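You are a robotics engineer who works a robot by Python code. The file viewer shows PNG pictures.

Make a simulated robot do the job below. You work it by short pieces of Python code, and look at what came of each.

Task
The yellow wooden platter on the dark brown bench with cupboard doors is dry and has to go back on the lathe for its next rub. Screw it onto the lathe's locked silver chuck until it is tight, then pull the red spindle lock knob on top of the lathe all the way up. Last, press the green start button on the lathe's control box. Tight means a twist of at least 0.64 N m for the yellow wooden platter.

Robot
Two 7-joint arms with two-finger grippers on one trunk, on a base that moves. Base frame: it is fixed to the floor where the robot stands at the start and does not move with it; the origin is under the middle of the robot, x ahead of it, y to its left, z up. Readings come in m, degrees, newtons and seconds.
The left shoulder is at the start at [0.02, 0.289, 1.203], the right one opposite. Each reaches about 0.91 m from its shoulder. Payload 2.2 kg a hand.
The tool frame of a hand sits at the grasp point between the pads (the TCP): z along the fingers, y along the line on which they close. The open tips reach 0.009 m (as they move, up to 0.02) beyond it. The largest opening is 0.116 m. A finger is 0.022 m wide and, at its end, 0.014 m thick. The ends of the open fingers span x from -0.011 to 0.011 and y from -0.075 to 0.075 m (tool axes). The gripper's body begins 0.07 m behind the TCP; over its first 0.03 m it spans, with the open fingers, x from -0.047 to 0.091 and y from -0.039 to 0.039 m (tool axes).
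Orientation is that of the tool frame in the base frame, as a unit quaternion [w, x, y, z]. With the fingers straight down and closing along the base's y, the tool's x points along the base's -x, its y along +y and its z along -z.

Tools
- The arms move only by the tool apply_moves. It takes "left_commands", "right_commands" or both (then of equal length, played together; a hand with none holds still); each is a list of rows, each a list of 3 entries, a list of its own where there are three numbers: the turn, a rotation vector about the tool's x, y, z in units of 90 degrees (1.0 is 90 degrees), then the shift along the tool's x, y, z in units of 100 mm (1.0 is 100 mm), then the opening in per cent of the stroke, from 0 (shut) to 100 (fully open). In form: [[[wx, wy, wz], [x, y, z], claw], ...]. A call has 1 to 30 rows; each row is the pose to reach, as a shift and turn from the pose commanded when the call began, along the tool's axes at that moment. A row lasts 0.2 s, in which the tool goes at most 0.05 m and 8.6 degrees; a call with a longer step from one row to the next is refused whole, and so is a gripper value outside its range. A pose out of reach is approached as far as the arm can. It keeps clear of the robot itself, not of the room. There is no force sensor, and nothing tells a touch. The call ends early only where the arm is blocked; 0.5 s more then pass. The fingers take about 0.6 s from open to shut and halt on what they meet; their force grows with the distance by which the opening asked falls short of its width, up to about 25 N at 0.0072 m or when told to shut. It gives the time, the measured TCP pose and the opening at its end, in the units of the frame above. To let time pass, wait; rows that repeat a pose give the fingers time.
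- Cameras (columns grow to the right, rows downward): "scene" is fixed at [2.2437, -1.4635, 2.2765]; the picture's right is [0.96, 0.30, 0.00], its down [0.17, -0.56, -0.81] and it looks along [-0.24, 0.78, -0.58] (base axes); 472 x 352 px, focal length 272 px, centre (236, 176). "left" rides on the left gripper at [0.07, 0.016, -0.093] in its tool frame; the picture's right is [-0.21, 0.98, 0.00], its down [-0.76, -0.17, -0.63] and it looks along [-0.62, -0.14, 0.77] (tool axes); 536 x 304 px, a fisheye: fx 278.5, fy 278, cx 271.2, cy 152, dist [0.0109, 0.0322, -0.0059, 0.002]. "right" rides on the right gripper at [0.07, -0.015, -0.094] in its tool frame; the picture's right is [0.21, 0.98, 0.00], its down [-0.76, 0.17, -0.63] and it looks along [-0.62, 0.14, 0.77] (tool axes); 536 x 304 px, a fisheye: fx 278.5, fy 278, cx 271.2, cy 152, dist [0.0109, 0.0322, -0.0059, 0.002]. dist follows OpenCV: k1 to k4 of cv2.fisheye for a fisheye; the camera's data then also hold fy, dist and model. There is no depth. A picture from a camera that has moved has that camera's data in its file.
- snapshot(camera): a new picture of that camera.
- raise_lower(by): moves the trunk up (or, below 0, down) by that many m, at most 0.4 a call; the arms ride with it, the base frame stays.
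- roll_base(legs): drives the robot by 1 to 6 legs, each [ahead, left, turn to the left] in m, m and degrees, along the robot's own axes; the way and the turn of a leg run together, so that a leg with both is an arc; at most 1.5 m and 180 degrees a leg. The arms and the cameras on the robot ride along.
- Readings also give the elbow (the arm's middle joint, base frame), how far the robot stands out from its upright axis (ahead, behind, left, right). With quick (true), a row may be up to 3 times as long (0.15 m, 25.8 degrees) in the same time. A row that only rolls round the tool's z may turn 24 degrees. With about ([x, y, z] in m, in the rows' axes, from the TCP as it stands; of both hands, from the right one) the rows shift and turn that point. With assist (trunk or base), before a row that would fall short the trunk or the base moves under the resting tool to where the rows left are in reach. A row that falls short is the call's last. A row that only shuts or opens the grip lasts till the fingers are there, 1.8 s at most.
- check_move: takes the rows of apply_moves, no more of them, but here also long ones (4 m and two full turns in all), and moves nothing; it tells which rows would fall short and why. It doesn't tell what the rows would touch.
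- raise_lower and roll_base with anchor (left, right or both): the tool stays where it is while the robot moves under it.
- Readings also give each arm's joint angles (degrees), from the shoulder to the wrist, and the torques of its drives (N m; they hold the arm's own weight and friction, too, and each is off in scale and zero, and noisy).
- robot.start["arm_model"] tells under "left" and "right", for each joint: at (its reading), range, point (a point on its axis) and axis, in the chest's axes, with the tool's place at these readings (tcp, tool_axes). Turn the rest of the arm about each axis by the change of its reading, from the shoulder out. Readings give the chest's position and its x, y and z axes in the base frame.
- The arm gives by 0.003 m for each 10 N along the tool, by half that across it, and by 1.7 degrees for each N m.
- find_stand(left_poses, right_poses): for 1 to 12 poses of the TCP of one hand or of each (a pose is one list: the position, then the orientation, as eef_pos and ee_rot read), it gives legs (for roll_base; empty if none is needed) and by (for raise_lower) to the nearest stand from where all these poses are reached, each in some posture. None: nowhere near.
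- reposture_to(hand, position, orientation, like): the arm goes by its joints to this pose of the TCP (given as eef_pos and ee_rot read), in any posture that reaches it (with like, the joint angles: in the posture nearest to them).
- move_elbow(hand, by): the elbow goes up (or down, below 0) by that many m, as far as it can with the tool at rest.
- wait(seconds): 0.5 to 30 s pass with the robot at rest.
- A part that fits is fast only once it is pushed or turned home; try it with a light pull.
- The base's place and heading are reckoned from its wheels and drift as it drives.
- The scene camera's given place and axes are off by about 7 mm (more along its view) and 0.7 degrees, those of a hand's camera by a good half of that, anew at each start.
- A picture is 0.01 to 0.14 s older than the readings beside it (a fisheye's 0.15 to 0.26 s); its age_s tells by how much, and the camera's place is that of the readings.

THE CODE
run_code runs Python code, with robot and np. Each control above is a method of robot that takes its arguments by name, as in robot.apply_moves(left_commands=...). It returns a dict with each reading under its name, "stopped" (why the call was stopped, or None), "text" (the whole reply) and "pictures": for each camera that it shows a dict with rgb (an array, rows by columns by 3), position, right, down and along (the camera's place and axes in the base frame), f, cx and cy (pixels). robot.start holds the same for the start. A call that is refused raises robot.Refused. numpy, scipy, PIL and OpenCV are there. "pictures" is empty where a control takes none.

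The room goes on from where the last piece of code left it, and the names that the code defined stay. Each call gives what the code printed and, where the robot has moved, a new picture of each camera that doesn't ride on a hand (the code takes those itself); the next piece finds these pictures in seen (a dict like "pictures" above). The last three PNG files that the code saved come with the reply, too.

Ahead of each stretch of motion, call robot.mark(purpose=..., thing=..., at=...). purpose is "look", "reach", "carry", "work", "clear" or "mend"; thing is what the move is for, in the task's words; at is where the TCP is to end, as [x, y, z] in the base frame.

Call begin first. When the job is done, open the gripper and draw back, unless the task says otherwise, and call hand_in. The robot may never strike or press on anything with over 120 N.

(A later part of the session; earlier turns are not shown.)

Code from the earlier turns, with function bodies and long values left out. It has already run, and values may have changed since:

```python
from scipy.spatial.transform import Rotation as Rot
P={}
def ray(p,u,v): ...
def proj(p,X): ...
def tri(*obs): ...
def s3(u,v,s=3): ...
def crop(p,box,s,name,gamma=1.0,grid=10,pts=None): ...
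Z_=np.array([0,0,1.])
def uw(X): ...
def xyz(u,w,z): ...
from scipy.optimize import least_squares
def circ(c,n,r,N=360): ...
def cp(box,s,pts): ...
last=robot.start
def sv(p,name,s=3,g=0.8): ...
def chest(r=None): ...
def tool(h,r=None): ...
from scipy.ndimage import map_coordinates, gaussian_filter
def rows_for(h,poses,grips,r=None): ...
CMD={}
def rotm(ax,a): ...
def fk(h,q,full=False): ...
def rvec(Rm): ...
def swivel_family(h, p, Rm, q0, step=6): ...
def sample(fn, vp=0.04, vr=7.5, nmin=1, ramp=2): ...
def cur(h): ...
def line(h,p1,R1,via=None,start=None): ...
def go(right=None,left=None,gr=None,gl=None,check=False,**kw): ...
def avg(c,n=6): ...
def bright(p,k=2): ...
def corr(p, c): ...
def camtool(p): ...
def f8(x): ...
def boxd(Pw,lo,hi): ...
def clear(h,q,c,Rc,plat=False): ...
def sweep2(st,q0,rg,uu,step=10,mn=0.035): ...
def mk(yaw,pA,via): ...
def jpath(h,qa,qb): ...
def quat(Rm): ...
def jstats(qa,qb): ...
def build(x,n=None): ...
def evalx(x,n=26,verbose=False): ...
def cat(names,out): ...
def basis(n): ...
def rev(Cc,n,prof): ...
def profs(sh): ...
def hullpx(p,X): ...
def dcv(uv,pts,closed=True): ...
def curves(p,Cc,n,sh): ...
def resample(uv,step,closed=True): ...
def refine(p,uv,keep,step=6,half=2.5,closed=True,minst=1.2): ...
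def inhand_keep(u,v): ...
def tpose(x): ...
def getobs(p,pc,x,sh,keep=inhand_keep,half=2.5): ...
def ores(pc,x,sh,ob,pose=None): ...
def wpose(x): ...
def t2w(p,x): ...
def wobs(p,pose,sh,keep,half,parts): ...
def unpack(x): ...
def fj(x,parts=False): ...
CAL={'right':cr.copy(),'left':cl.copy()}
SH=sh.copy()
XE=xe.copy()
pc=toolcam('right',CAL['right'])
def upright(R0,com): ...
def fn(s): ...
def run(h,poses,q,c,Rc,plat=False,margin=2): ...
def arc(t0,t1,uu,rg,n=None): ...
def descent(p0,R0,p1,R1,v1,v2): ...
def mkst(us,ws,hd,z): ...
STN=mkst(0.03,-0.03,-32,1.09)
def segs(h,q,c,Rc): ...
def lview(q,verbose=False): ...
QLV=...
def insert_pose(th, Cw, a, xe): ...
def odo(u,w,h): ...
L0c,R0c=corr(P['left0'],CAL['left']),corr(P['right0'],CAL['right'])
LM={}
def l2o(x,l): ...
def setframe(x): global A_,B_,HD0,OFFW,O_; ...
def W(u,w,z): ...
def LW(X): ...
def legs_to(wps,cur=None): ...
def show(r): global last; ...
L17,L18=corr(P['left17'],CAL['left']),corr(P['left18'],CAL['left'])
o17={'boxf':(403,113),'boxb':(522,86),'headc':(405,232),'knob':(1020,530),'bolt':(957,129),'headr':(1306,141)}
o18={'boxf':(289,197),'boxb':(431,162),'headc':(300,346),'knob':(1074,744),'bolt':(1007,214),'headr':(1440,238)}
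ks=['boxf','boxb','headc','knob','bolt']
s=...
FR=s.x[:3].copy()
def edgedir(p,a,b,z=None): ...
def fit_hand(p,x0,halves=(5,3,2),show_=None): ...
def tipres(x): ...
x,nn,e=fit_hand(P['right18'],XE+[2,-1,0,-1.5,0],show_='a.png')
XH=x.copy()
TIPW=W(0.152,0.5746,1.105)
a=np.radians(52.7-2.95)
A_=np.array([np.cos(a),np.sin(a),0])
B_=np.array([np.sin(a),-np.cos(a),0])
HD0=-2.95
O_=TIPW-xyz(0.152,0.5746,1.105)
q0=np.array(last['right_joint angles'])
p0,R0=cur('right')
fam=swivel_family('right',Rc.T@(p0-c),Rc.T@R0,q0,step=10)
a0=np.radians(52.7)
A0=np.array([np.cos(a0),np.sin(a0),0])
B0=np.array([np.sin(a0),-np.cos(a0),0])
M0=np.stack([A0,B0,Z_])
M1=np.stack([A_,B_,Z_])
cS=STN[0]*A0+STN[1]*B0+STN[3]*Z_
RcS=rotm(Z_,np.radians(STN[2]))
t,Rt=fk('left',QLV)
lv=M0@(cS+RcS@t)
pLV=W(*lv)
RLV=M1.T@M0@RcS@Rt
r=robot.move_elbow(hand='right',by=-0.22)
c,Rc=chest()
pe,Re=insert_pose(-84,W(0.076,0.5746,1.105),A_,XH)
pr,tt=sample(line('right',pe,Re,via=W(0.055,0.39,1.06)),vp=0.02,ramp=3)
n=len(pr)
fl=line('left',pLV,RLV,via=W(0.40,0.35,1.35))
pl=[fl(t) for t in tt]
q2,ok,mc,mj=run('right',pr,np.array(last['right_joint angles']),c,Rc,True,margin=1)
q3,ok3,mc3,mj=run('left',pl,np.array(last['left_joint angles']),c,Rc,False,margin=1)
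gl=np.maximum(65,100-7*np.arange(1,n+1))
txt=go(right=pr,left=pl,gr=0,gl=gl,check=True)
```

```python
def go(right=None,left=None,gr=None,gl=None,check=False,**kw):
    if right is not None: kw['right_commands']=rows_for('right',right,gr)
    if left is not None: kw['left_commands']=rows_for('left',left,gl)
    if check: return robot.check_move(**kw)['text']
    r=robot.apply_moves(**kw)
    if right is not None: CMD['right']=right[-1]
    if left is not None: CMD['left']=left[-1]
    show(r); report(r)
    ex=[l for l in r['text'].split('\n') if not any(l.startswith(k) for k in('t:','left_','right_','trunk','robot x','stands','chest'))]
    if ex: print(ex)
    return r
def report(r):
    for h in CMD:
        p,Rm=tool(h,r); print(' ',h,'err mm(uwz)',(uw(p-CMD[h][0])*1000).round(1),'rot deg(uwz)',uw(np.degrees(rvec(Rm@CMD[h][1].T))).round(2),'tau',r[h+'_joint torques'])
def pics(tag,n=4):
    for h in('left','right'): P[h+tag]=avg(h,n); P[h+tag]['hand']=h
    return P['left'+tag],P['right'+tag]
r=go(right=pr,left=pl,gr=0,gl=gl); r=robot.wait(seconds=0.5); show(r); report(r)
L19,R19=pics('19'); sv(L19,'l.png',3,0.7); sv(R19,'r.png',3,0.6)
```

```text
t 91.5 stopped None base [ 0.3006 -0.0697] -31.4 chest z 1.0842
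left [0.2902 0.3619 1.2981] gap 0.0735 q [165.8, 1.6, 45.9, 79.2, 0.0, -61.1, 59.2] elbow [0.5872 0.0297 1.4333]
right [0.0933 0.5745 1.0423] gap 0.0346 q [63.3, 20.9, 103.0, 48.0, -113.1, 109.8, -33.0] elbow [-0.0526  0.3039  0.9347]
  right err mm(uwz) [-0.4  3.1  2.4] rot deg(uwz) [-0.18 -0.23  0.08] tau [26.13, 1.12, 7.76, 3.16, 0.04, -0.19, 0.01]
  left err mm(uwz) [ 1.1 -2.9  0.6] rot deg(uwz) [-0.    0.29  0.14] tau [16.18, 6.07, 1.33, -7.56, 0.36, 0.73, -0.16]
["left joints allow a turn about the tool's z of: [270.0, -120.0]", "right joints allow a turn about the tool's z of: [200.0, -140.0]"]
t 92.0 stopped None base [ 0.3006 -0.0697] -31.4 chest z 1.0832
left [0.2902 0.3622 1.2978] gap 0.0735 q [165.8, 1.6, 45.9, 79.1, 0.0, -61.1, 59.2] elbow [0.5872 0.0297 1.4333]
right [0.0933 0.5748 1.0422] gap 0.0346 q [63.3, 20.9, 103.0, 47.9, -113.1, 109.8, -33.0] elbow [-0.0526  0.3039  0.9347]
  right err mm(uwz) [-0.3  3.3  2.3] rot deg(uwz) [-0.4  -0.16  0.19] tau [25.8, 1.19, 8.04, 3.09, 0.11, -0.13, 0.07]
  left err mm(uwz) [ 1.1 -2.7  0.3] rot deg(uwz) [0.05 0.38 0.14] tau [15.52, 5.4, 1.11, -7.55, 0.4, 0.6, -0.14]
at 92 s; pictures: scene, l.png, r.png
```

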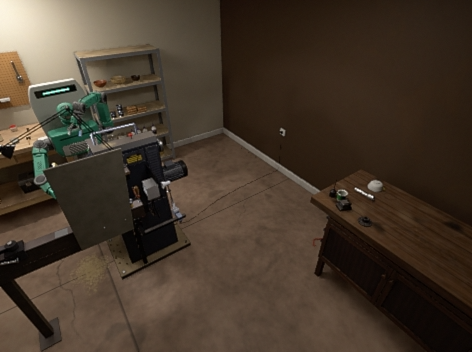

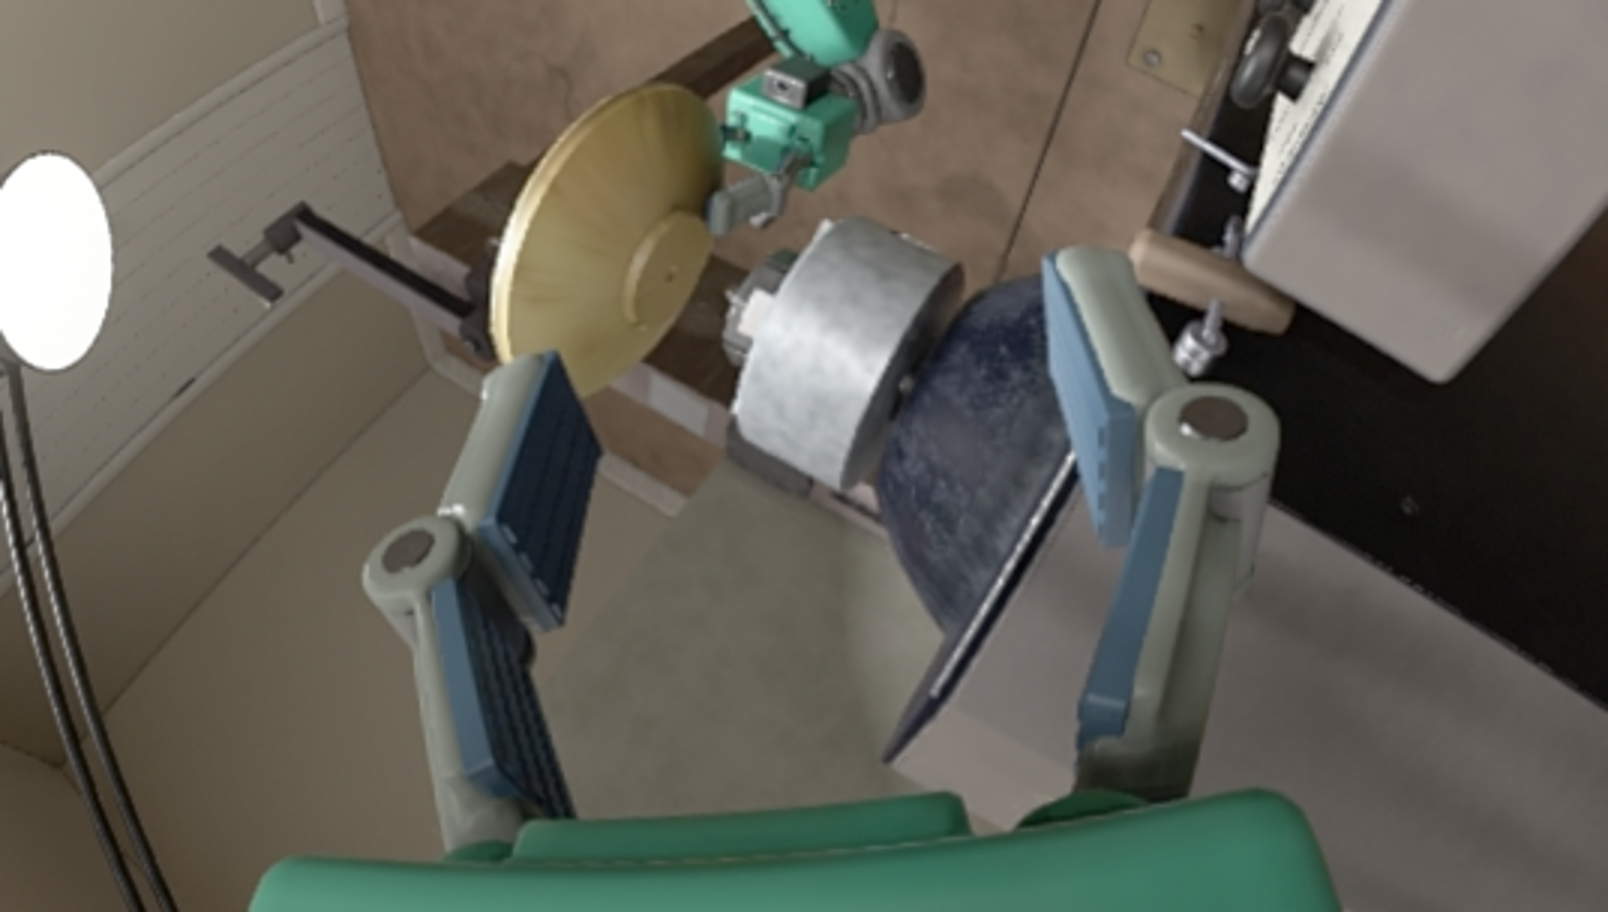

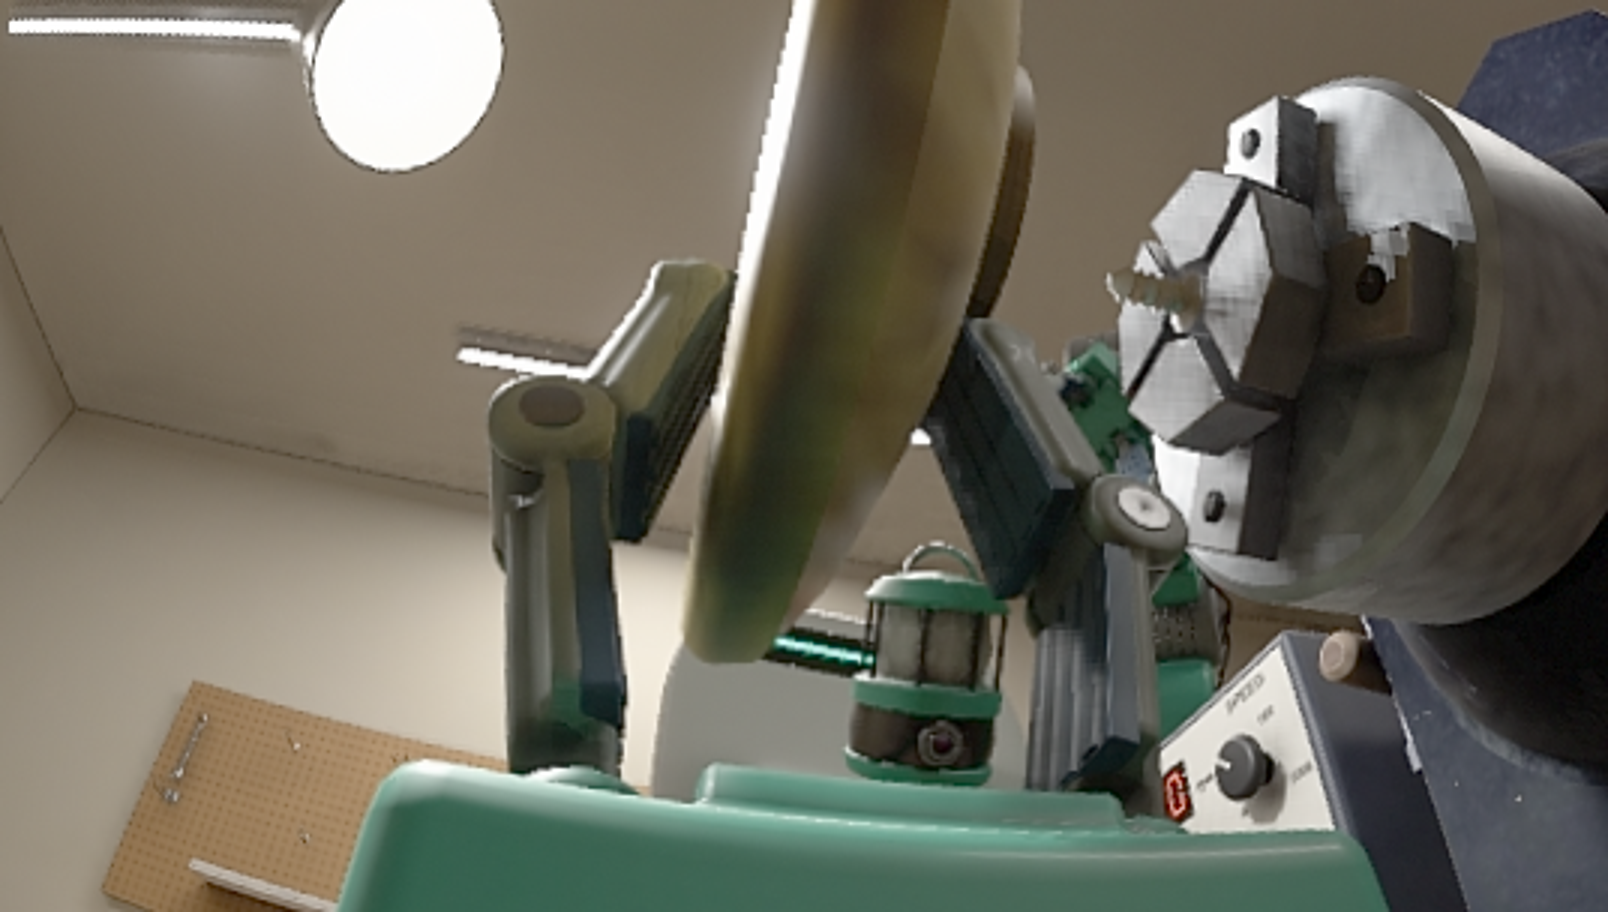

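```python
crop(L19,(155,20,335,175),8,'a.png',0.75); crop(R19,(350,15,536,220),7,'b.png',0.65); crop(R19,(360,75,415,120),22,'c.png',0.7,grid=5)
```

```text
at 92 s; pictures: a.png, b.png, c.png
```

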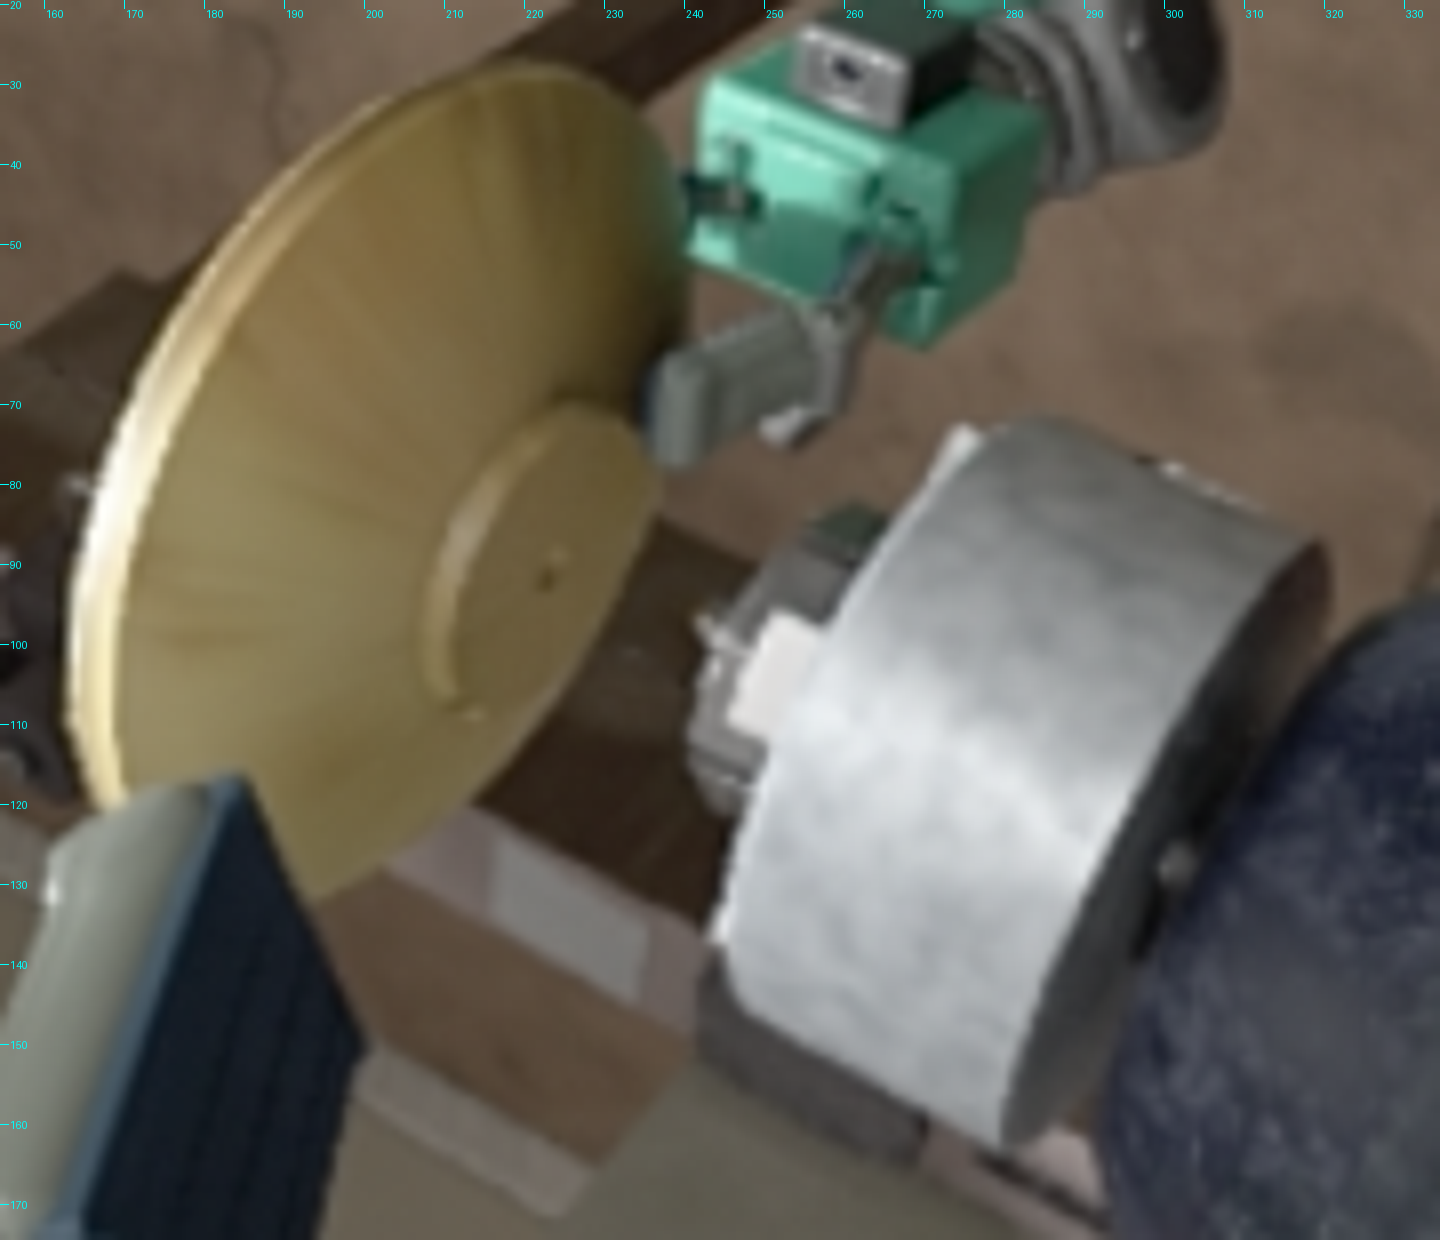

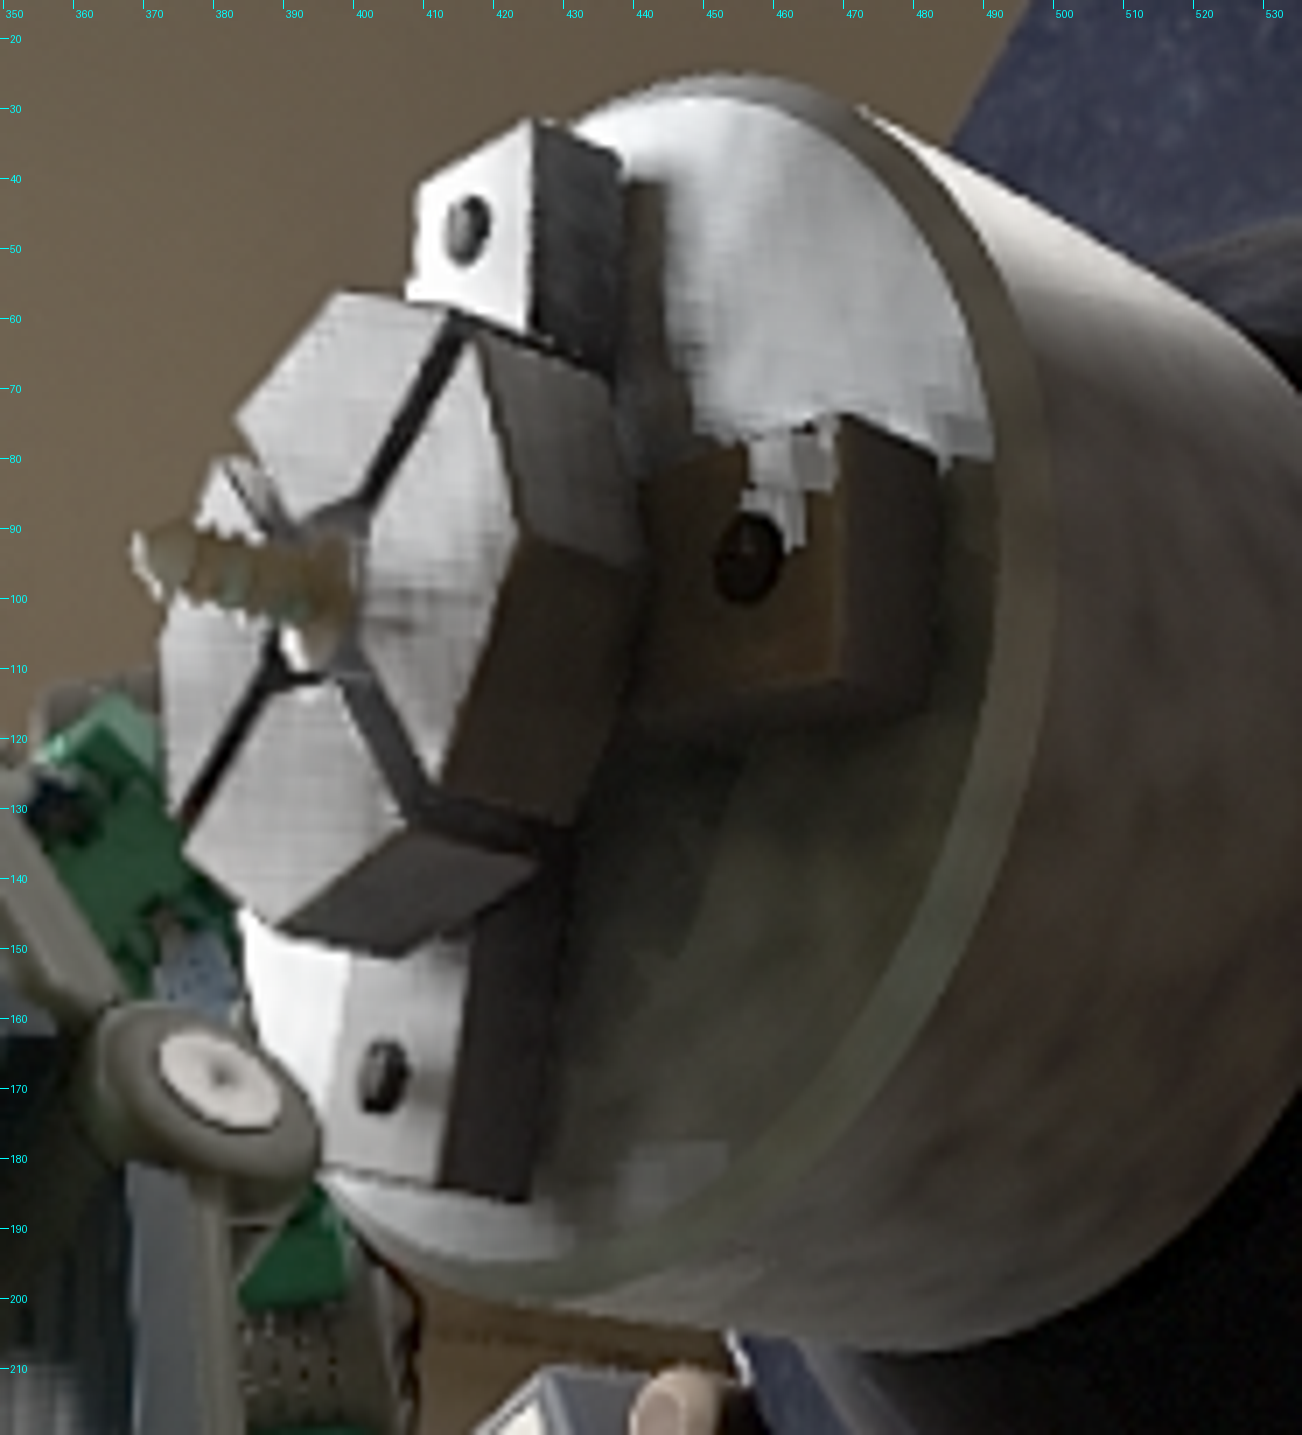

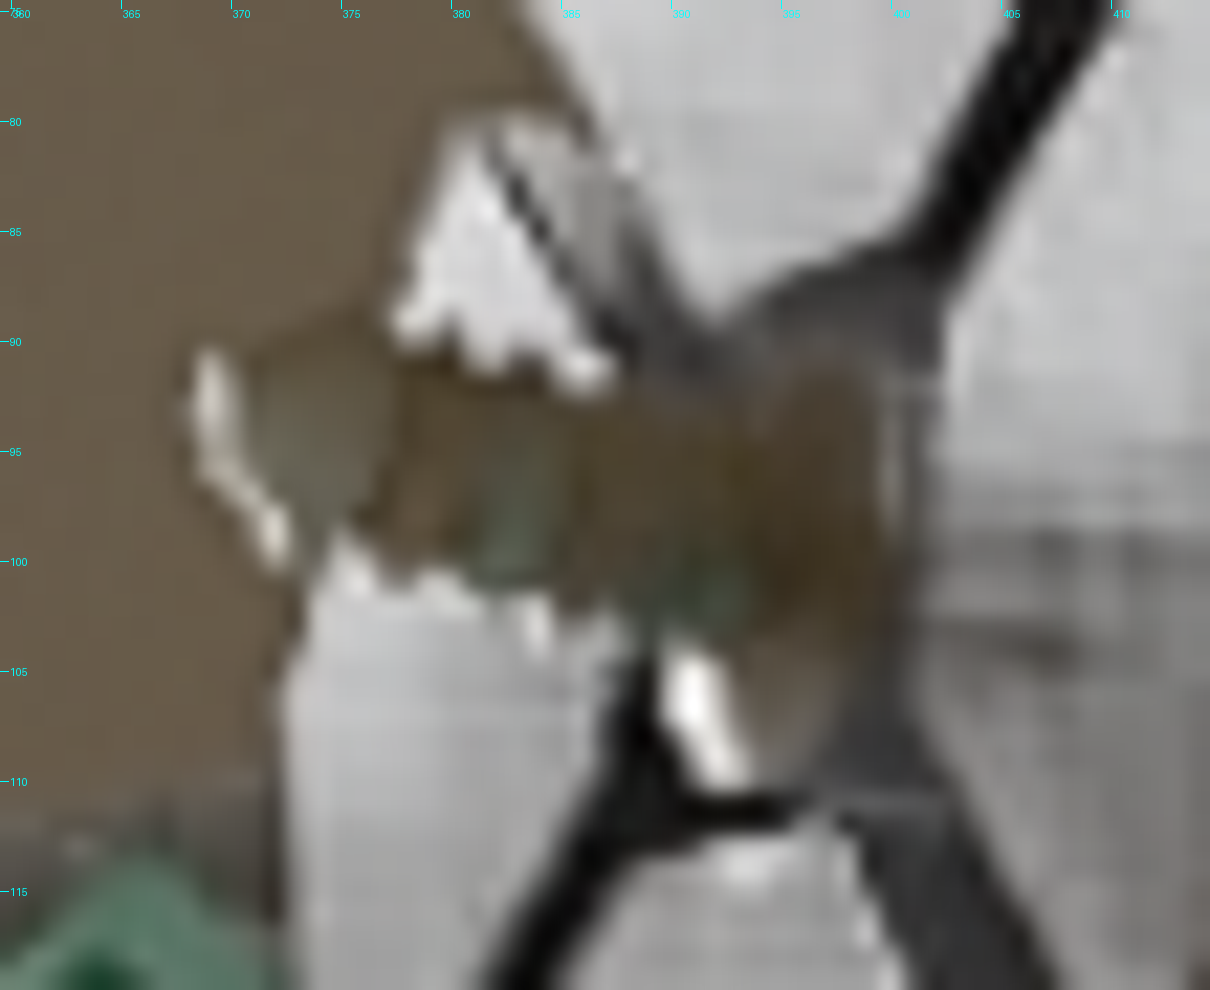

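```python
XH,nn,e=fit_hand(R19,XH); print('in hand',XH.round(1),nn,e)
obR=getobs(R19,pc,XH,SH,half=2)
cR=lambda pts:cp((350,15),7,pts); cL=lambda pts:cp((155,20),8,pts)
R_in=cR([(620,112),(720,97),(820,130),(900,210),(965,330),(995,460),(997,620),(970,800),(905,985),(800,1135),(690,1220),(560,1258),(450,1250)])
R_out=cR([(720,72),(860,108),(950,195),(1010,300),(1048,440),(1056,620),(1025,810),(965,975),(860,1130),(740,1240),(600,1295)])
R_back=cR([(880,1350),(1000,1335),(1130,1268),(1240,1165),(1295,1085),(1260,350)])
L_front=cL([(1020,420),(960,470),(880,565),(800,690),(750,810),(725,920),(735,985)])
L_back=cL([(1310,540),(1260,590),(1190,700),(1110,840),(1045,970),(1005,1090),(1010,1143),(1332,580)])
L_body=cL([(530,62),(430,85),(330,145),(230,245),(150,365),(95,500),(68,640),(72,740),(640,110),(688,220),(690,300),(510,762),(440,830),(340,885)])
L_foot=cL([(590,415),(520,475),(470,570),(455,660),(480,714),(600,640),(650,530),(655,460)])
def chuck(x):
    a=A_+np.tan(np.radians(x[3]))*B_+np.tan(np.radians(x[4]))*Z_; a/=np.linalg.norm(a); return W(*(np.array(x[:3])/1000)),a   # screw tip, axis
def pworld(p,xh):
    pt,Rt=camtool(p); Cc,n=tpose(xh); return pt+Rt@Cc,Rt@n
def shiftcam(p,d):
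    q=dict(p); Rr=Rot.from_rotvec(np.radians(d[3:])).as_matrix(); q['position']=p['position']+np.array(d[:3])/1000
    for k in('right','down','along'): q[k]=Rr@p[k]
    return q
def chres(x,g,Rc_,Lc_):
    Tp,a=chuck(x); uf,r,ch,ln,uj=np.array(g)/1000
    return [dcv(proj(Rc_,circ(Tp+uf*a,a,r-ch)),R_in)/0.7,dcv(proj(Rc_,circ(Tp+(uf+ch)*a,a,r)),R_out)/0.7,dcv(proj(Rc_,circ(Tp+(uf+ln)*a,a,r)),R_back)/0.7,
            (proj(Rc_,Tp)[0]-(369,93.3))/0.5,(proj(Rc_,Tp+uj*a)[0]-(395.3,100.7))/0.7,
            dcv(proj(Lc_,circ(Tp+(uf+ch)*a,a,r)),L_front)/0.5,dcv(proj(Lc_,circ(Tp+(uf+ln)*a,a,r)),L_back)/0.5,(proj(Lc_,Tp)[0]-(242.3,97.3))/0.7]
def fall(x,parts=False):
    Rc_=corr(R19,CAL['right']); Lc_=shiftcam(corr(L19,CAL['left']),x[15:21]); xh=x[10:15]; Cw,n=pworld(R19,xh); hf,rf=x[21]/1000,x[22]/1000; sh=SH.copy(); sh[0]=x[23]; sh[1]=x[23]-2.4; sh[3]=x[24]
    out=chres(x[:5],x[5:10],Rc_,Lc_)+[ores(pc,xh,sh,obR)/0.7,tipres(xh)/0.5,dcv(curves(Lc_,Cw,n,sh)['body'],L_body)/0.5,dcv(proj(Lc_,circ(Cw-hf*n,n,rf)),L_foot)/0.7,(proj(Lc_,Cw-hf*n)[0]-(223.7,90.9))/0.4,
         x[15:18]/2.0,x[18:21]/0.25,[x[3]/0.4,x[4]/0.3,(x[23]-94.2)/0.7,(x[24]-34.8)/1.2,(x[21]-43.5)/1]]
    return out if parts else np.concatenate(out)
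x0=np.r_[152,574.6,1105,0,0,48,61.7,2.5,58,22,XH,np.zeros(6),44,34,94.2,34.8]
s=least_squares(fall,x0,loss='soft_l1'); x=s.x; print('tip',x[:5].round(2),'chuck',x[5:10].round(1),'hand',x[10:15].round(1),'dL',x[15:21].round(2),x[21:].round(1))
for o in fall(x,True): print(np.round(o,1).tolist())
cov=np.linalg.inv(s.jac.T@s.jac)
def rel(x):
    Tp,a=chuck(x[:5]); Cw,n=pworld(R19,x[10:15]); return np.r_[uw(Cw-x[21]/1000*n-Tp)*1000,np.degrees(uw(-n-a))[1:]]
def relx(x):
    Tp,a=chuck(x[:5]); Cw,n=pworld(R19,x[10:15]); d=(Cw-x[21]/1000*n-Tp)*1000; return np.array([d@A_,d@B_,d[2],np.degrees((-n-a)@B_),np.degrees((-n-a)[2])])
J=np.array([(relx(x+1e-3*np.eye(len(x))[i])-relx(x))/1e-3 for i in range(len(x))]).T
print('hole - tip (u,w,z mm; tilt w,z deg)',relx(x).round(2),'+-',np.sqrt(np.diag(J@cov@J.T)).round(2)); XA=x.copy()
```

```text
in hand [ 11.8 -17.7  63.    0.1  -0.3] {'body': 37, 'foot': 20, 'crease': 17} 0.3575936627563134
tip [ 1.48540e+02  5.77270e+02  1.10175e+03 -2.00000e-02  8.80000e-01] chuck [46.8 62.8  3.1 57.8 20.1] hand [ 11.9 -17.7  62.9   0.1  -0.4] dL [-0.25  0.17  1.65 -0.05 -0.09 -0.1 ] [44.3 33.5 94.2 34.8]
[0.8, 0.1, -0.1, 0.8, 0.5, 0.6, 0.8, -0.6, -2.9, -3.4, -2.0, 1.3, 2.2]
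[-1.0, -0.8, 0.2, 0.3, 0.5, 0.4, -0.2, -1.2, -0.9, -0.9, 0.7]
[-0.6, -0.2, 0.5, 0.6, 0.9, -0.2]
[0.0, 0.8]
[-0.1, 0.2]
[0.0, -0.7, 0.1, 1.8, 2.0, 1.8, 0.2]
[1.2, 0.4, -1.2, -1.1, -0.3, -0.8, -2.0, -0.1]
[-0.2, -2.8]
[0.1, 0.3, 0.4, 1.4, 1.2, 0.6, 1.9, -0.9, -1.5, -0.6, -0.1, -1.4, 0.2, -0.5, -2.3, -0.7, 0.5, 0.4, 0.5, 1.2, 1.3, 1.0, 1.0, 0.5, -0.9, -0.9, -1.0, -0.7, -0.3, -0.4, -0.5, 0.2, -0.1, -0.1, -0.2, 0.2, 0.1, 1.9, 0.5, 0.4, -0.2, -0.2, -0.4, 0.2, -0.3, -0.5, -0.2, -0.4, -0.4, -0.1, -0.3, -0.1, 0.0, 0.0, -0.1, 0.2, -1.2, -0.8, -0.9, -1.3, -0.7, -0.9, -1.0, -0.5, -1.0, 0.3, 0.5, 0.4, 0.4, 0.5, 0.5, 0.7, 1.0]
[-0.8]
[-0.2, 1.3, 1.1, 0.8, 0.2, -0.1, -0.7, -0.9, -1.3, 0.8, 1.6, -0.9, -1.1, 1.0]
[-1.1, -0.3, 0.5, 1.2, 1.2, -0.5, -0.6, -0.6]
[0.4, 0.2]
[-0.1, 0.1, 0.8]
[-0.2, -0.3, -0.4]
[-0.1, 2.9, 0.0, 0.0, 0.8]
hole - tip (u,w,z mm; tilt w,z deg) [-31.92   4.36   4.99  -0.31   0.24] +- [0.81 1.13 1.23 0.26 0.3 ]
at 92 s; pictures: none, as the robot has not moved
```

```python
def overlay(x,Rp,Lp,name='a.png'):
    Rc_=corr(Rp,CAL['right']); Lc_=shiftcam(corr(Lp,CAL['left']),x[15:21]); Tp,a=chuck(x[:5]); uf,r,ch,ln,uj=x[5:10]/1000; Cw,n=pworld(Rp,x[10:15])
    X=np.concatenate([circ(Tp+uf*a,a,r-ch,60),circ(Tp+(uf+ch)*a,a,r,60),circ(Tp+(uf+ln)*a,a,r,60),[Tp+t*a for t in np.arange(-0.04,0.021,0.004)]])
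    crop(Rp,(330,15,536,220),6,'b.png',0.65,pts=proj(Rc_,X))
    crop(Lp,(200,60,330,170),11,name,0.75,pts=proj(Lc_,np.concatenate([X,circ(Cw-x[21]/1000*n,n,x[22]/1000,40),[Cw-x[21]/1000*n]])))
overlay(XA,R19,L19); crop(L19,(215,80,265,120),24,'c.png',0.75,grid=5)
```

```text
at 92 s; pictures: b.png, a.png, c.png
```

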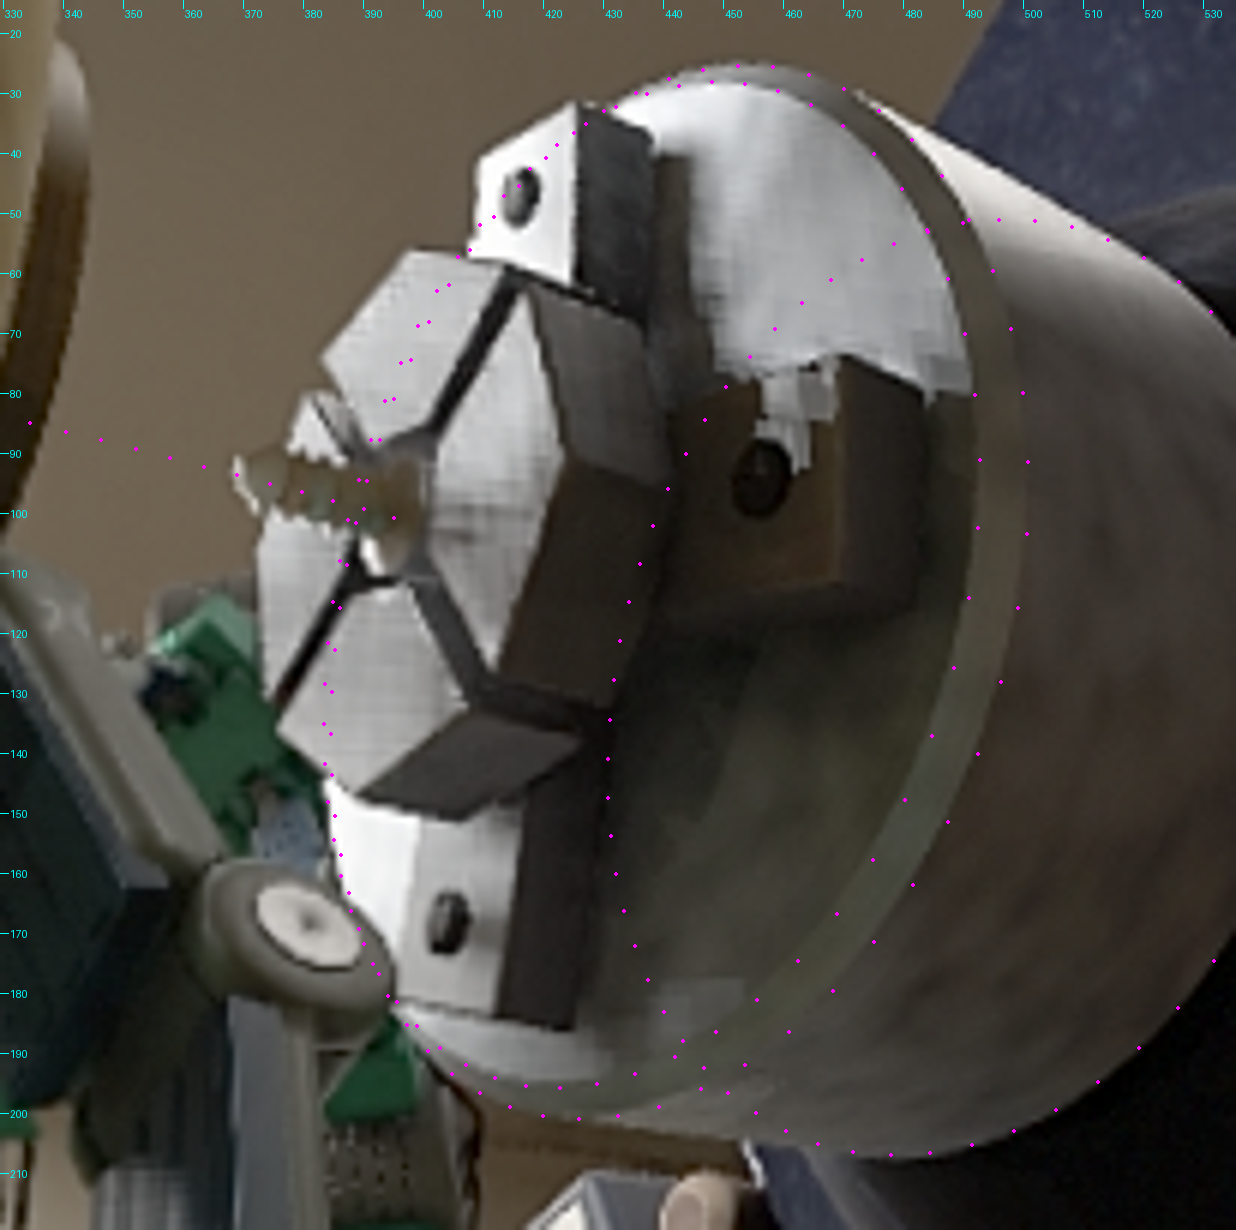

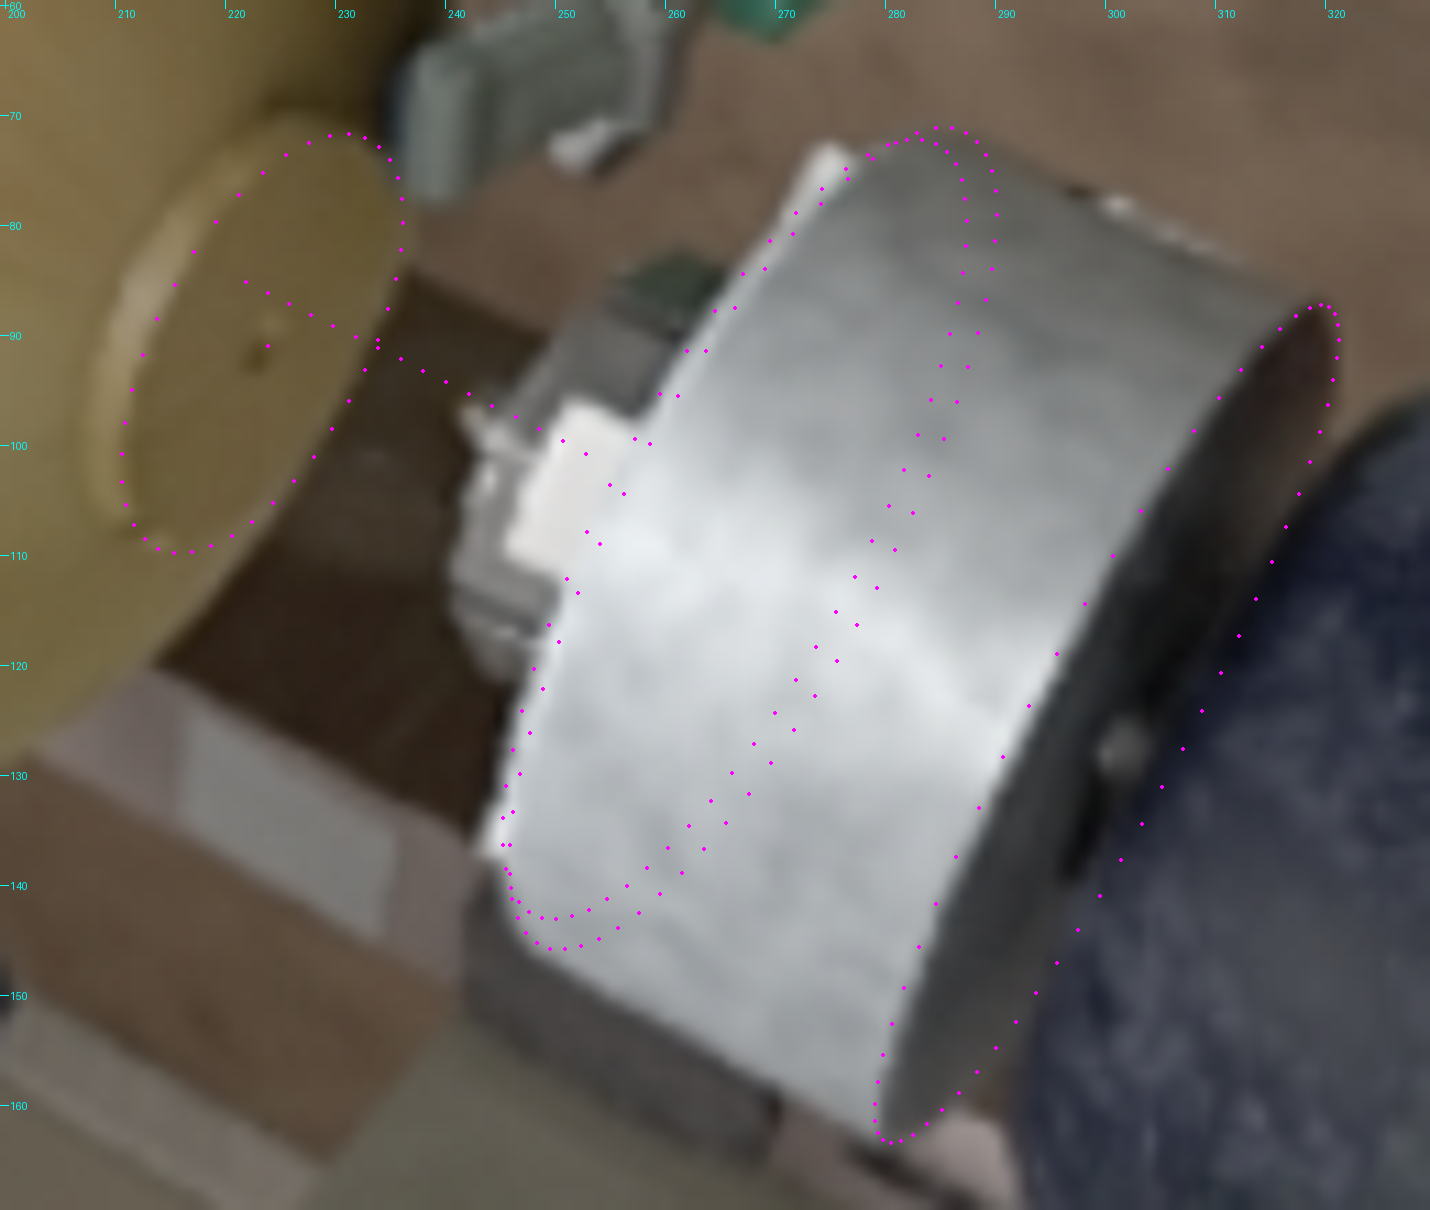

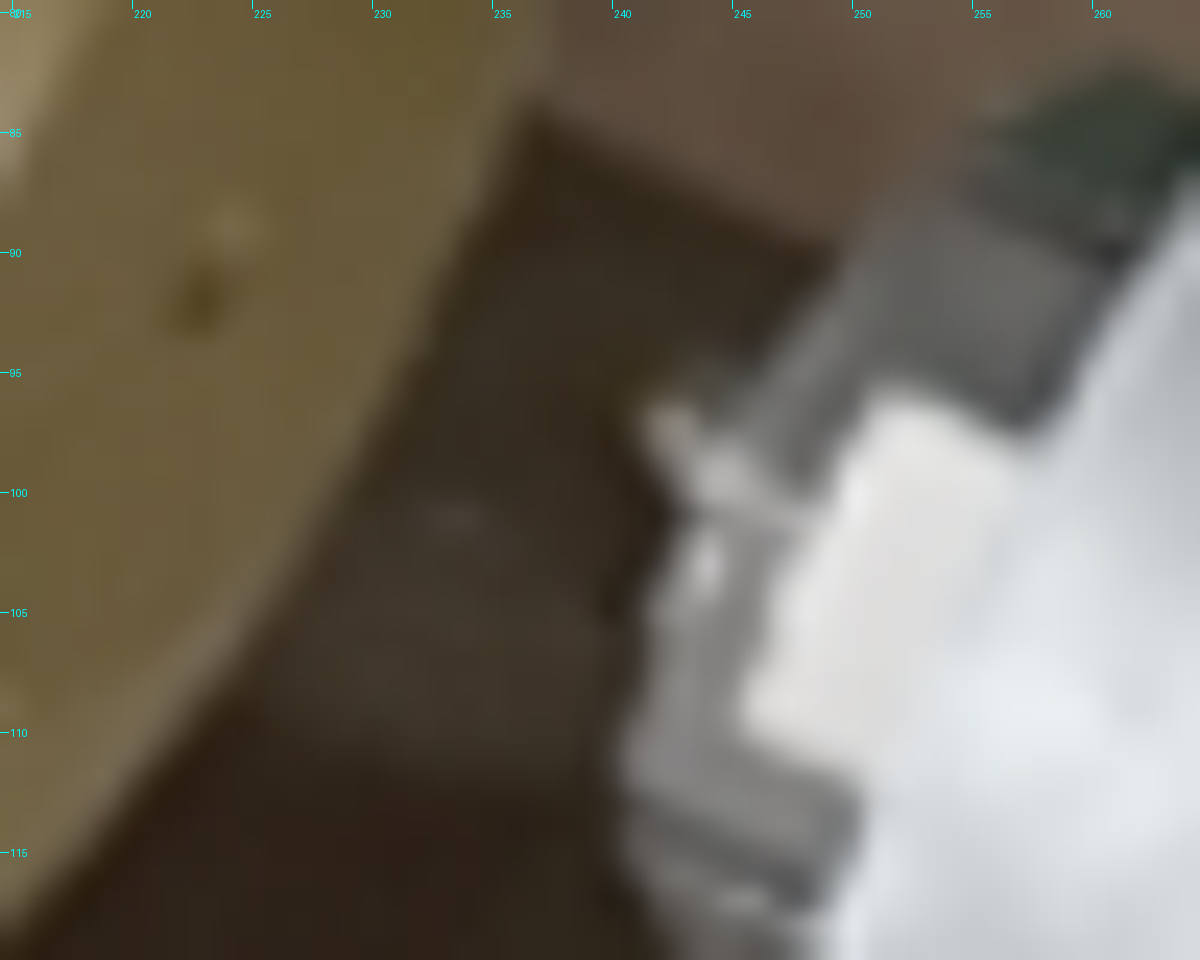

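```python
def snapedges(p,uv,pts,half=2.2,closed=True):
    # move picked points to the strongest edge along the model curve's normal
    q,nn=resample(uv,0.5,closed); Y=np.sqrt(p['rgb'].astype(float)*255)@[0.3,0.59,0.11]; ss=np.arange(-half,half+.01,0.1); out=[]
    for a in pts:
        b=nn[np.hypot(*(q-a).T).argmin()]; tg=np.array([-b[1],b[0]]); v=0
        for k in(-1.5,-0.75,0,0.75,1.5):
            xy=a+k*tg+np.outer(ss,b); v=v+map_coordinates(Y,[xy[:,1],xy[:,0]],order=1,mode='nearest')/5
        g=np.abs(gaussian_filter(np.gradient(v),4)); i=g.argmax(); out.append(a+ss[i]*b if 1<i<len(ss)-2 else a)
    return np.array(out)
Rc_=corr(R19,CAL['right']); Lc_=shiftcam(corr(L19,CAL['left']),XA[15:21]); Tp,a=chuck(XA[:5]); uf,r_,ch,ln,uj=XA[5:10]/1000; Cw,n=pworld(R19,XA[10:15])
def chull(p,Tp,a,uf,r,ch,ln): return hullpx(p,np.concatenate([circ(Tp+uf*a,a,r-ch,120),circ(Tp+(uf+ch)*a,a,r,120),circ(Tp+(uf+ln)*a,a,r,120)]))
R_in=snapedges(R19,proj(Rc_,circ(Tp+uf*a,a,r_-ch)),R_in,2); R_out=snapedges(R19,proj(Rc_,circ(Tp+(uf+ch)*a,a,r_)),R_out,1.5); R_back=snapedges(R19,proj(Rc_,circ(Tp+(uf+ln)*a,a,r_)),R_back,1.5)
L_hull=snapedges(L19,chull(Lc_,Tp,a,uf,r_,ch,ln),np.r_[L_front[[0,2,4,5,6]],cL([(790,1035),(860,1072),(940,1110),(1100,440)])],1.5); L_back=snapedges(L19,proj(Lc_,circ(Tp+(uf+ln)*a,a,r_)),L_back,1.5)
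L_body=snapedges(L19,curves(Lc_,Cw,n,SH)['body'],L_body,1.5)
def chres(x,g,Rc_,Lc_):
    Tp,a=chuck(x); uf,r,ch,ln,uj=np.array(g)/1000
    return [dcv(proj(Rc_,circ(Tp+uf*a,a,r-ch)),R_in)/0.7,dcv(proj(Rc_,circ(Tp+(uf+ch)*a,a,r)),R_out)/0.7,dcv(proj(Rc_,circ(Tp+(uf+ln)*a,a,r)),R_back)/0.7,
            (proj(Rc_,Tp)[0]-(369,93.3))/0.5,(proj(Rc_,Tp+uj*a)[0]-(395.3,100.7))/0.7,
            dcv(chull(Lc_,Tp,a,uf,r,ch,ln),L_hull)/0.4,dcv(proj(Lc_,circ(Tp+(uf+ln)*a,a,r)),L_back)/0.5,(proj(Lc_,Tp)[0]-(242.4,96.1))/0.6]
s=least_squares(fall,XA,loss='soft_l1'); x=s.x; print('tip',x[:5].round(2).tolist(),'chuck',x[5:10].round(1),'hand',x[10:15].round(1),'dL',x[15:21].round(2),x[21:].round(1))
for o in fall(x,True): print(np.round(o,1).tolist()[:16])
print(relx(x).round(2)); XA=x.copy()
```

```text
tip [148.84, 577.05, 1102.43, -0.02, 0.44] chuck [47.  63.   3.1 57.6 20.1] hand [ 11.5 -17.7  63.2   0.1  -0.3] dL [-0.04  0.18  0.87 -0.14  0.03 -0.1 ] [44.2 33.4 94.3 35.1]
[0.2, -0.1, 0.3, 0.4, 0.4, 0.6, 1.3, -0.7, -3.2, -4.6, -3.2, 1.4, 1.4]
[-0.6, 0.4, -0.0, -0.1, 0.3, 0.2, 0.8, -1.5, -1.1, -2.3, 0.9]
[-0.1, 0.2, 0.3, 0.1, 0.2, -0.1]
[0.1, 0.4]
[-0.0, 0.1]
[-1.1, 1.9, -2.0, -1.3, -1.5, -1.0, -0.3, 2.1, 1.2]
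[0.7, 0.5, -0.2, -0.4, -0.1, -0.4, -2.4, -0.9]
[-0.4, -0.4]
[-0.0, 0.3, 0.3, 1.3, 1.2, 0.6, 1.9, -1.0, -1.5, -0.6, -0.1, -1.3, 0.2, -0.5, -2.1, -0.5]
[-0.7]
[-0.2, 0.7, 2.0, 1.0, -0.9, -0.1, -0.5, -0.5, -2.1, -0.9, 1.7, -0.6, -0.8, 0.1]
[-1.3, -0.4, 0.6, 1.3, 1.3, -0.4, -0.6, -0.6]
[0.3, 0.6]
[-0.0, 0.1, 0.4]
[-0.6, 0.1, -0.4]
[-0.1, 1.5, 0.1, 0.3, 0.7]
[-32.29   4.15   4.53  -0.35   0.69]
at 92 s; pictures: none, as the robot has not moved
```

```python
TP,AX=chuck(np.r_[XA[:4],0.2]); HFm=XA[21]/1000; SH[0]=XA[23]; SH[1]=XA[23]-2.4; SH[3]=XA[24]
def correct_to(Rp,xh,hole_target,axis):
    # new commanded pose that takes the hole (as seen in picture Rp) to hole_target with the platter's axis along axis
    Cw,n=pworld(Rp,xh); H=Cw-HFm*n; rv=np.cross(-n,axis); dR=Rot.from_rotvec(rv).as_matrix(); p0,R0=CMD['right']
    return hole_target+dR@(p0-H),dR@R0
p1,R1=correct_to(R19,XA[10:15],TP-0.007*AX,AX)
robot.mark(purpose='carry',thing='yellow wooden platter',at=p1.tolist())
poses,_=sample(line('right',p1,R1,via=p1-0.014*AX),vp=0.006,ramp=2); print(len(poses),go(right=poses,gr=0,check=True))
r=go(right=poses,gr=0); r=robot.wait(seconds=0.5); show(r); report(r); TAUF=np.array(r['right_joint torques'])
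L20,R20=pics('20'); XH2,nn,e=fit_hand(R20,XA[10:15],halves=(3,2)); print(XH2.round(1),nn,e)
x=XA.copy(); x[10:15]=XH2; overlay(x,R20,L20); crop(R20,(300,10,430,160),9,'c.png',0.65)
Cw,n=pworld(R20,XH2); print('hole - tip',(uw(Cw-HFm*n-TP)*1000).round(1))
```

```text
7 every row is in reach
t 93.6 stopped None base [ 0.3006 -0.0697] -31.4 chest z 1.0832
left [0.2903 0.3623 1.2978] gap 0.0735 q [165.8, 1.6, 45.9, 79.1, 0.0, -61.1, 59.2] elbow [0.5872 0.0297 1.4333]
right [0.1171 0.5698 1.0374] gap 0.0346 q [63.5, 18.8, 101.5, 47.4, -113.8, 110.1, -35.5] elbow [-0.0392  0.3071  0.9318]
  right err mm(uwz) [-0.7  2.6  1.7] rot deg(uwz) [-0.35 -0.08  0.14] tau [25.79, 1.03, 8.29, 2.73, 0.2, -0.03, 0.08]
  left err mm(uwz) [ 1.1 -2.6  0.3] rot deg(uwz) [0.05 0.38 0.14] tau [15.82, 5.64, 1.17, -7.64, 0.39, 0.61, -0.12]
["right joints allow a turn about the tool's z of: [200.0, -140.0]"]
t 94.1 stopped None base [ 0.3006 -0.0697] -31.4 chest z 1.0832
left [0.2902 0.3624 1.2977] gap 0.0735 q [165.8, 1.6, 45.9, 79.1, 0.0, -61.1, 59.2] elbow [0.5872 0.0297 1.4333]
right [0.1169 0.5698 1.0375] gap 0.0346 q [63.5, 18.9, 101.5, 47.5, -113.7, 110.0, -35.5] elbow [-0.0392  0.3071  0.9318]
  right err mm(uwz) [-1.   2.7  1.8] rot deg(uwz) [-0.31  0.02  0.14] tau [25.75, 1.39, 8.46, 3.17, 0.19, -0.07, 0.01]
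  left err mm(uwz) [ 1.1 -2.5  0.2] rot deg(uwz) [0.05 0.38 0.14] tau [15.79, 5.61, 1.47, -7.83, 0.39, 0.61, -0.15]
[ 11.4 -17.7  62.9   0.1  -0.1] {'body': 33, 'foot': 17, 'crease': 17} 0.2879418267751973
hole - tip [-6.8 -1.5 -0.5]
at 94 s; pictures: scene, b.png, a.png, c.png
```

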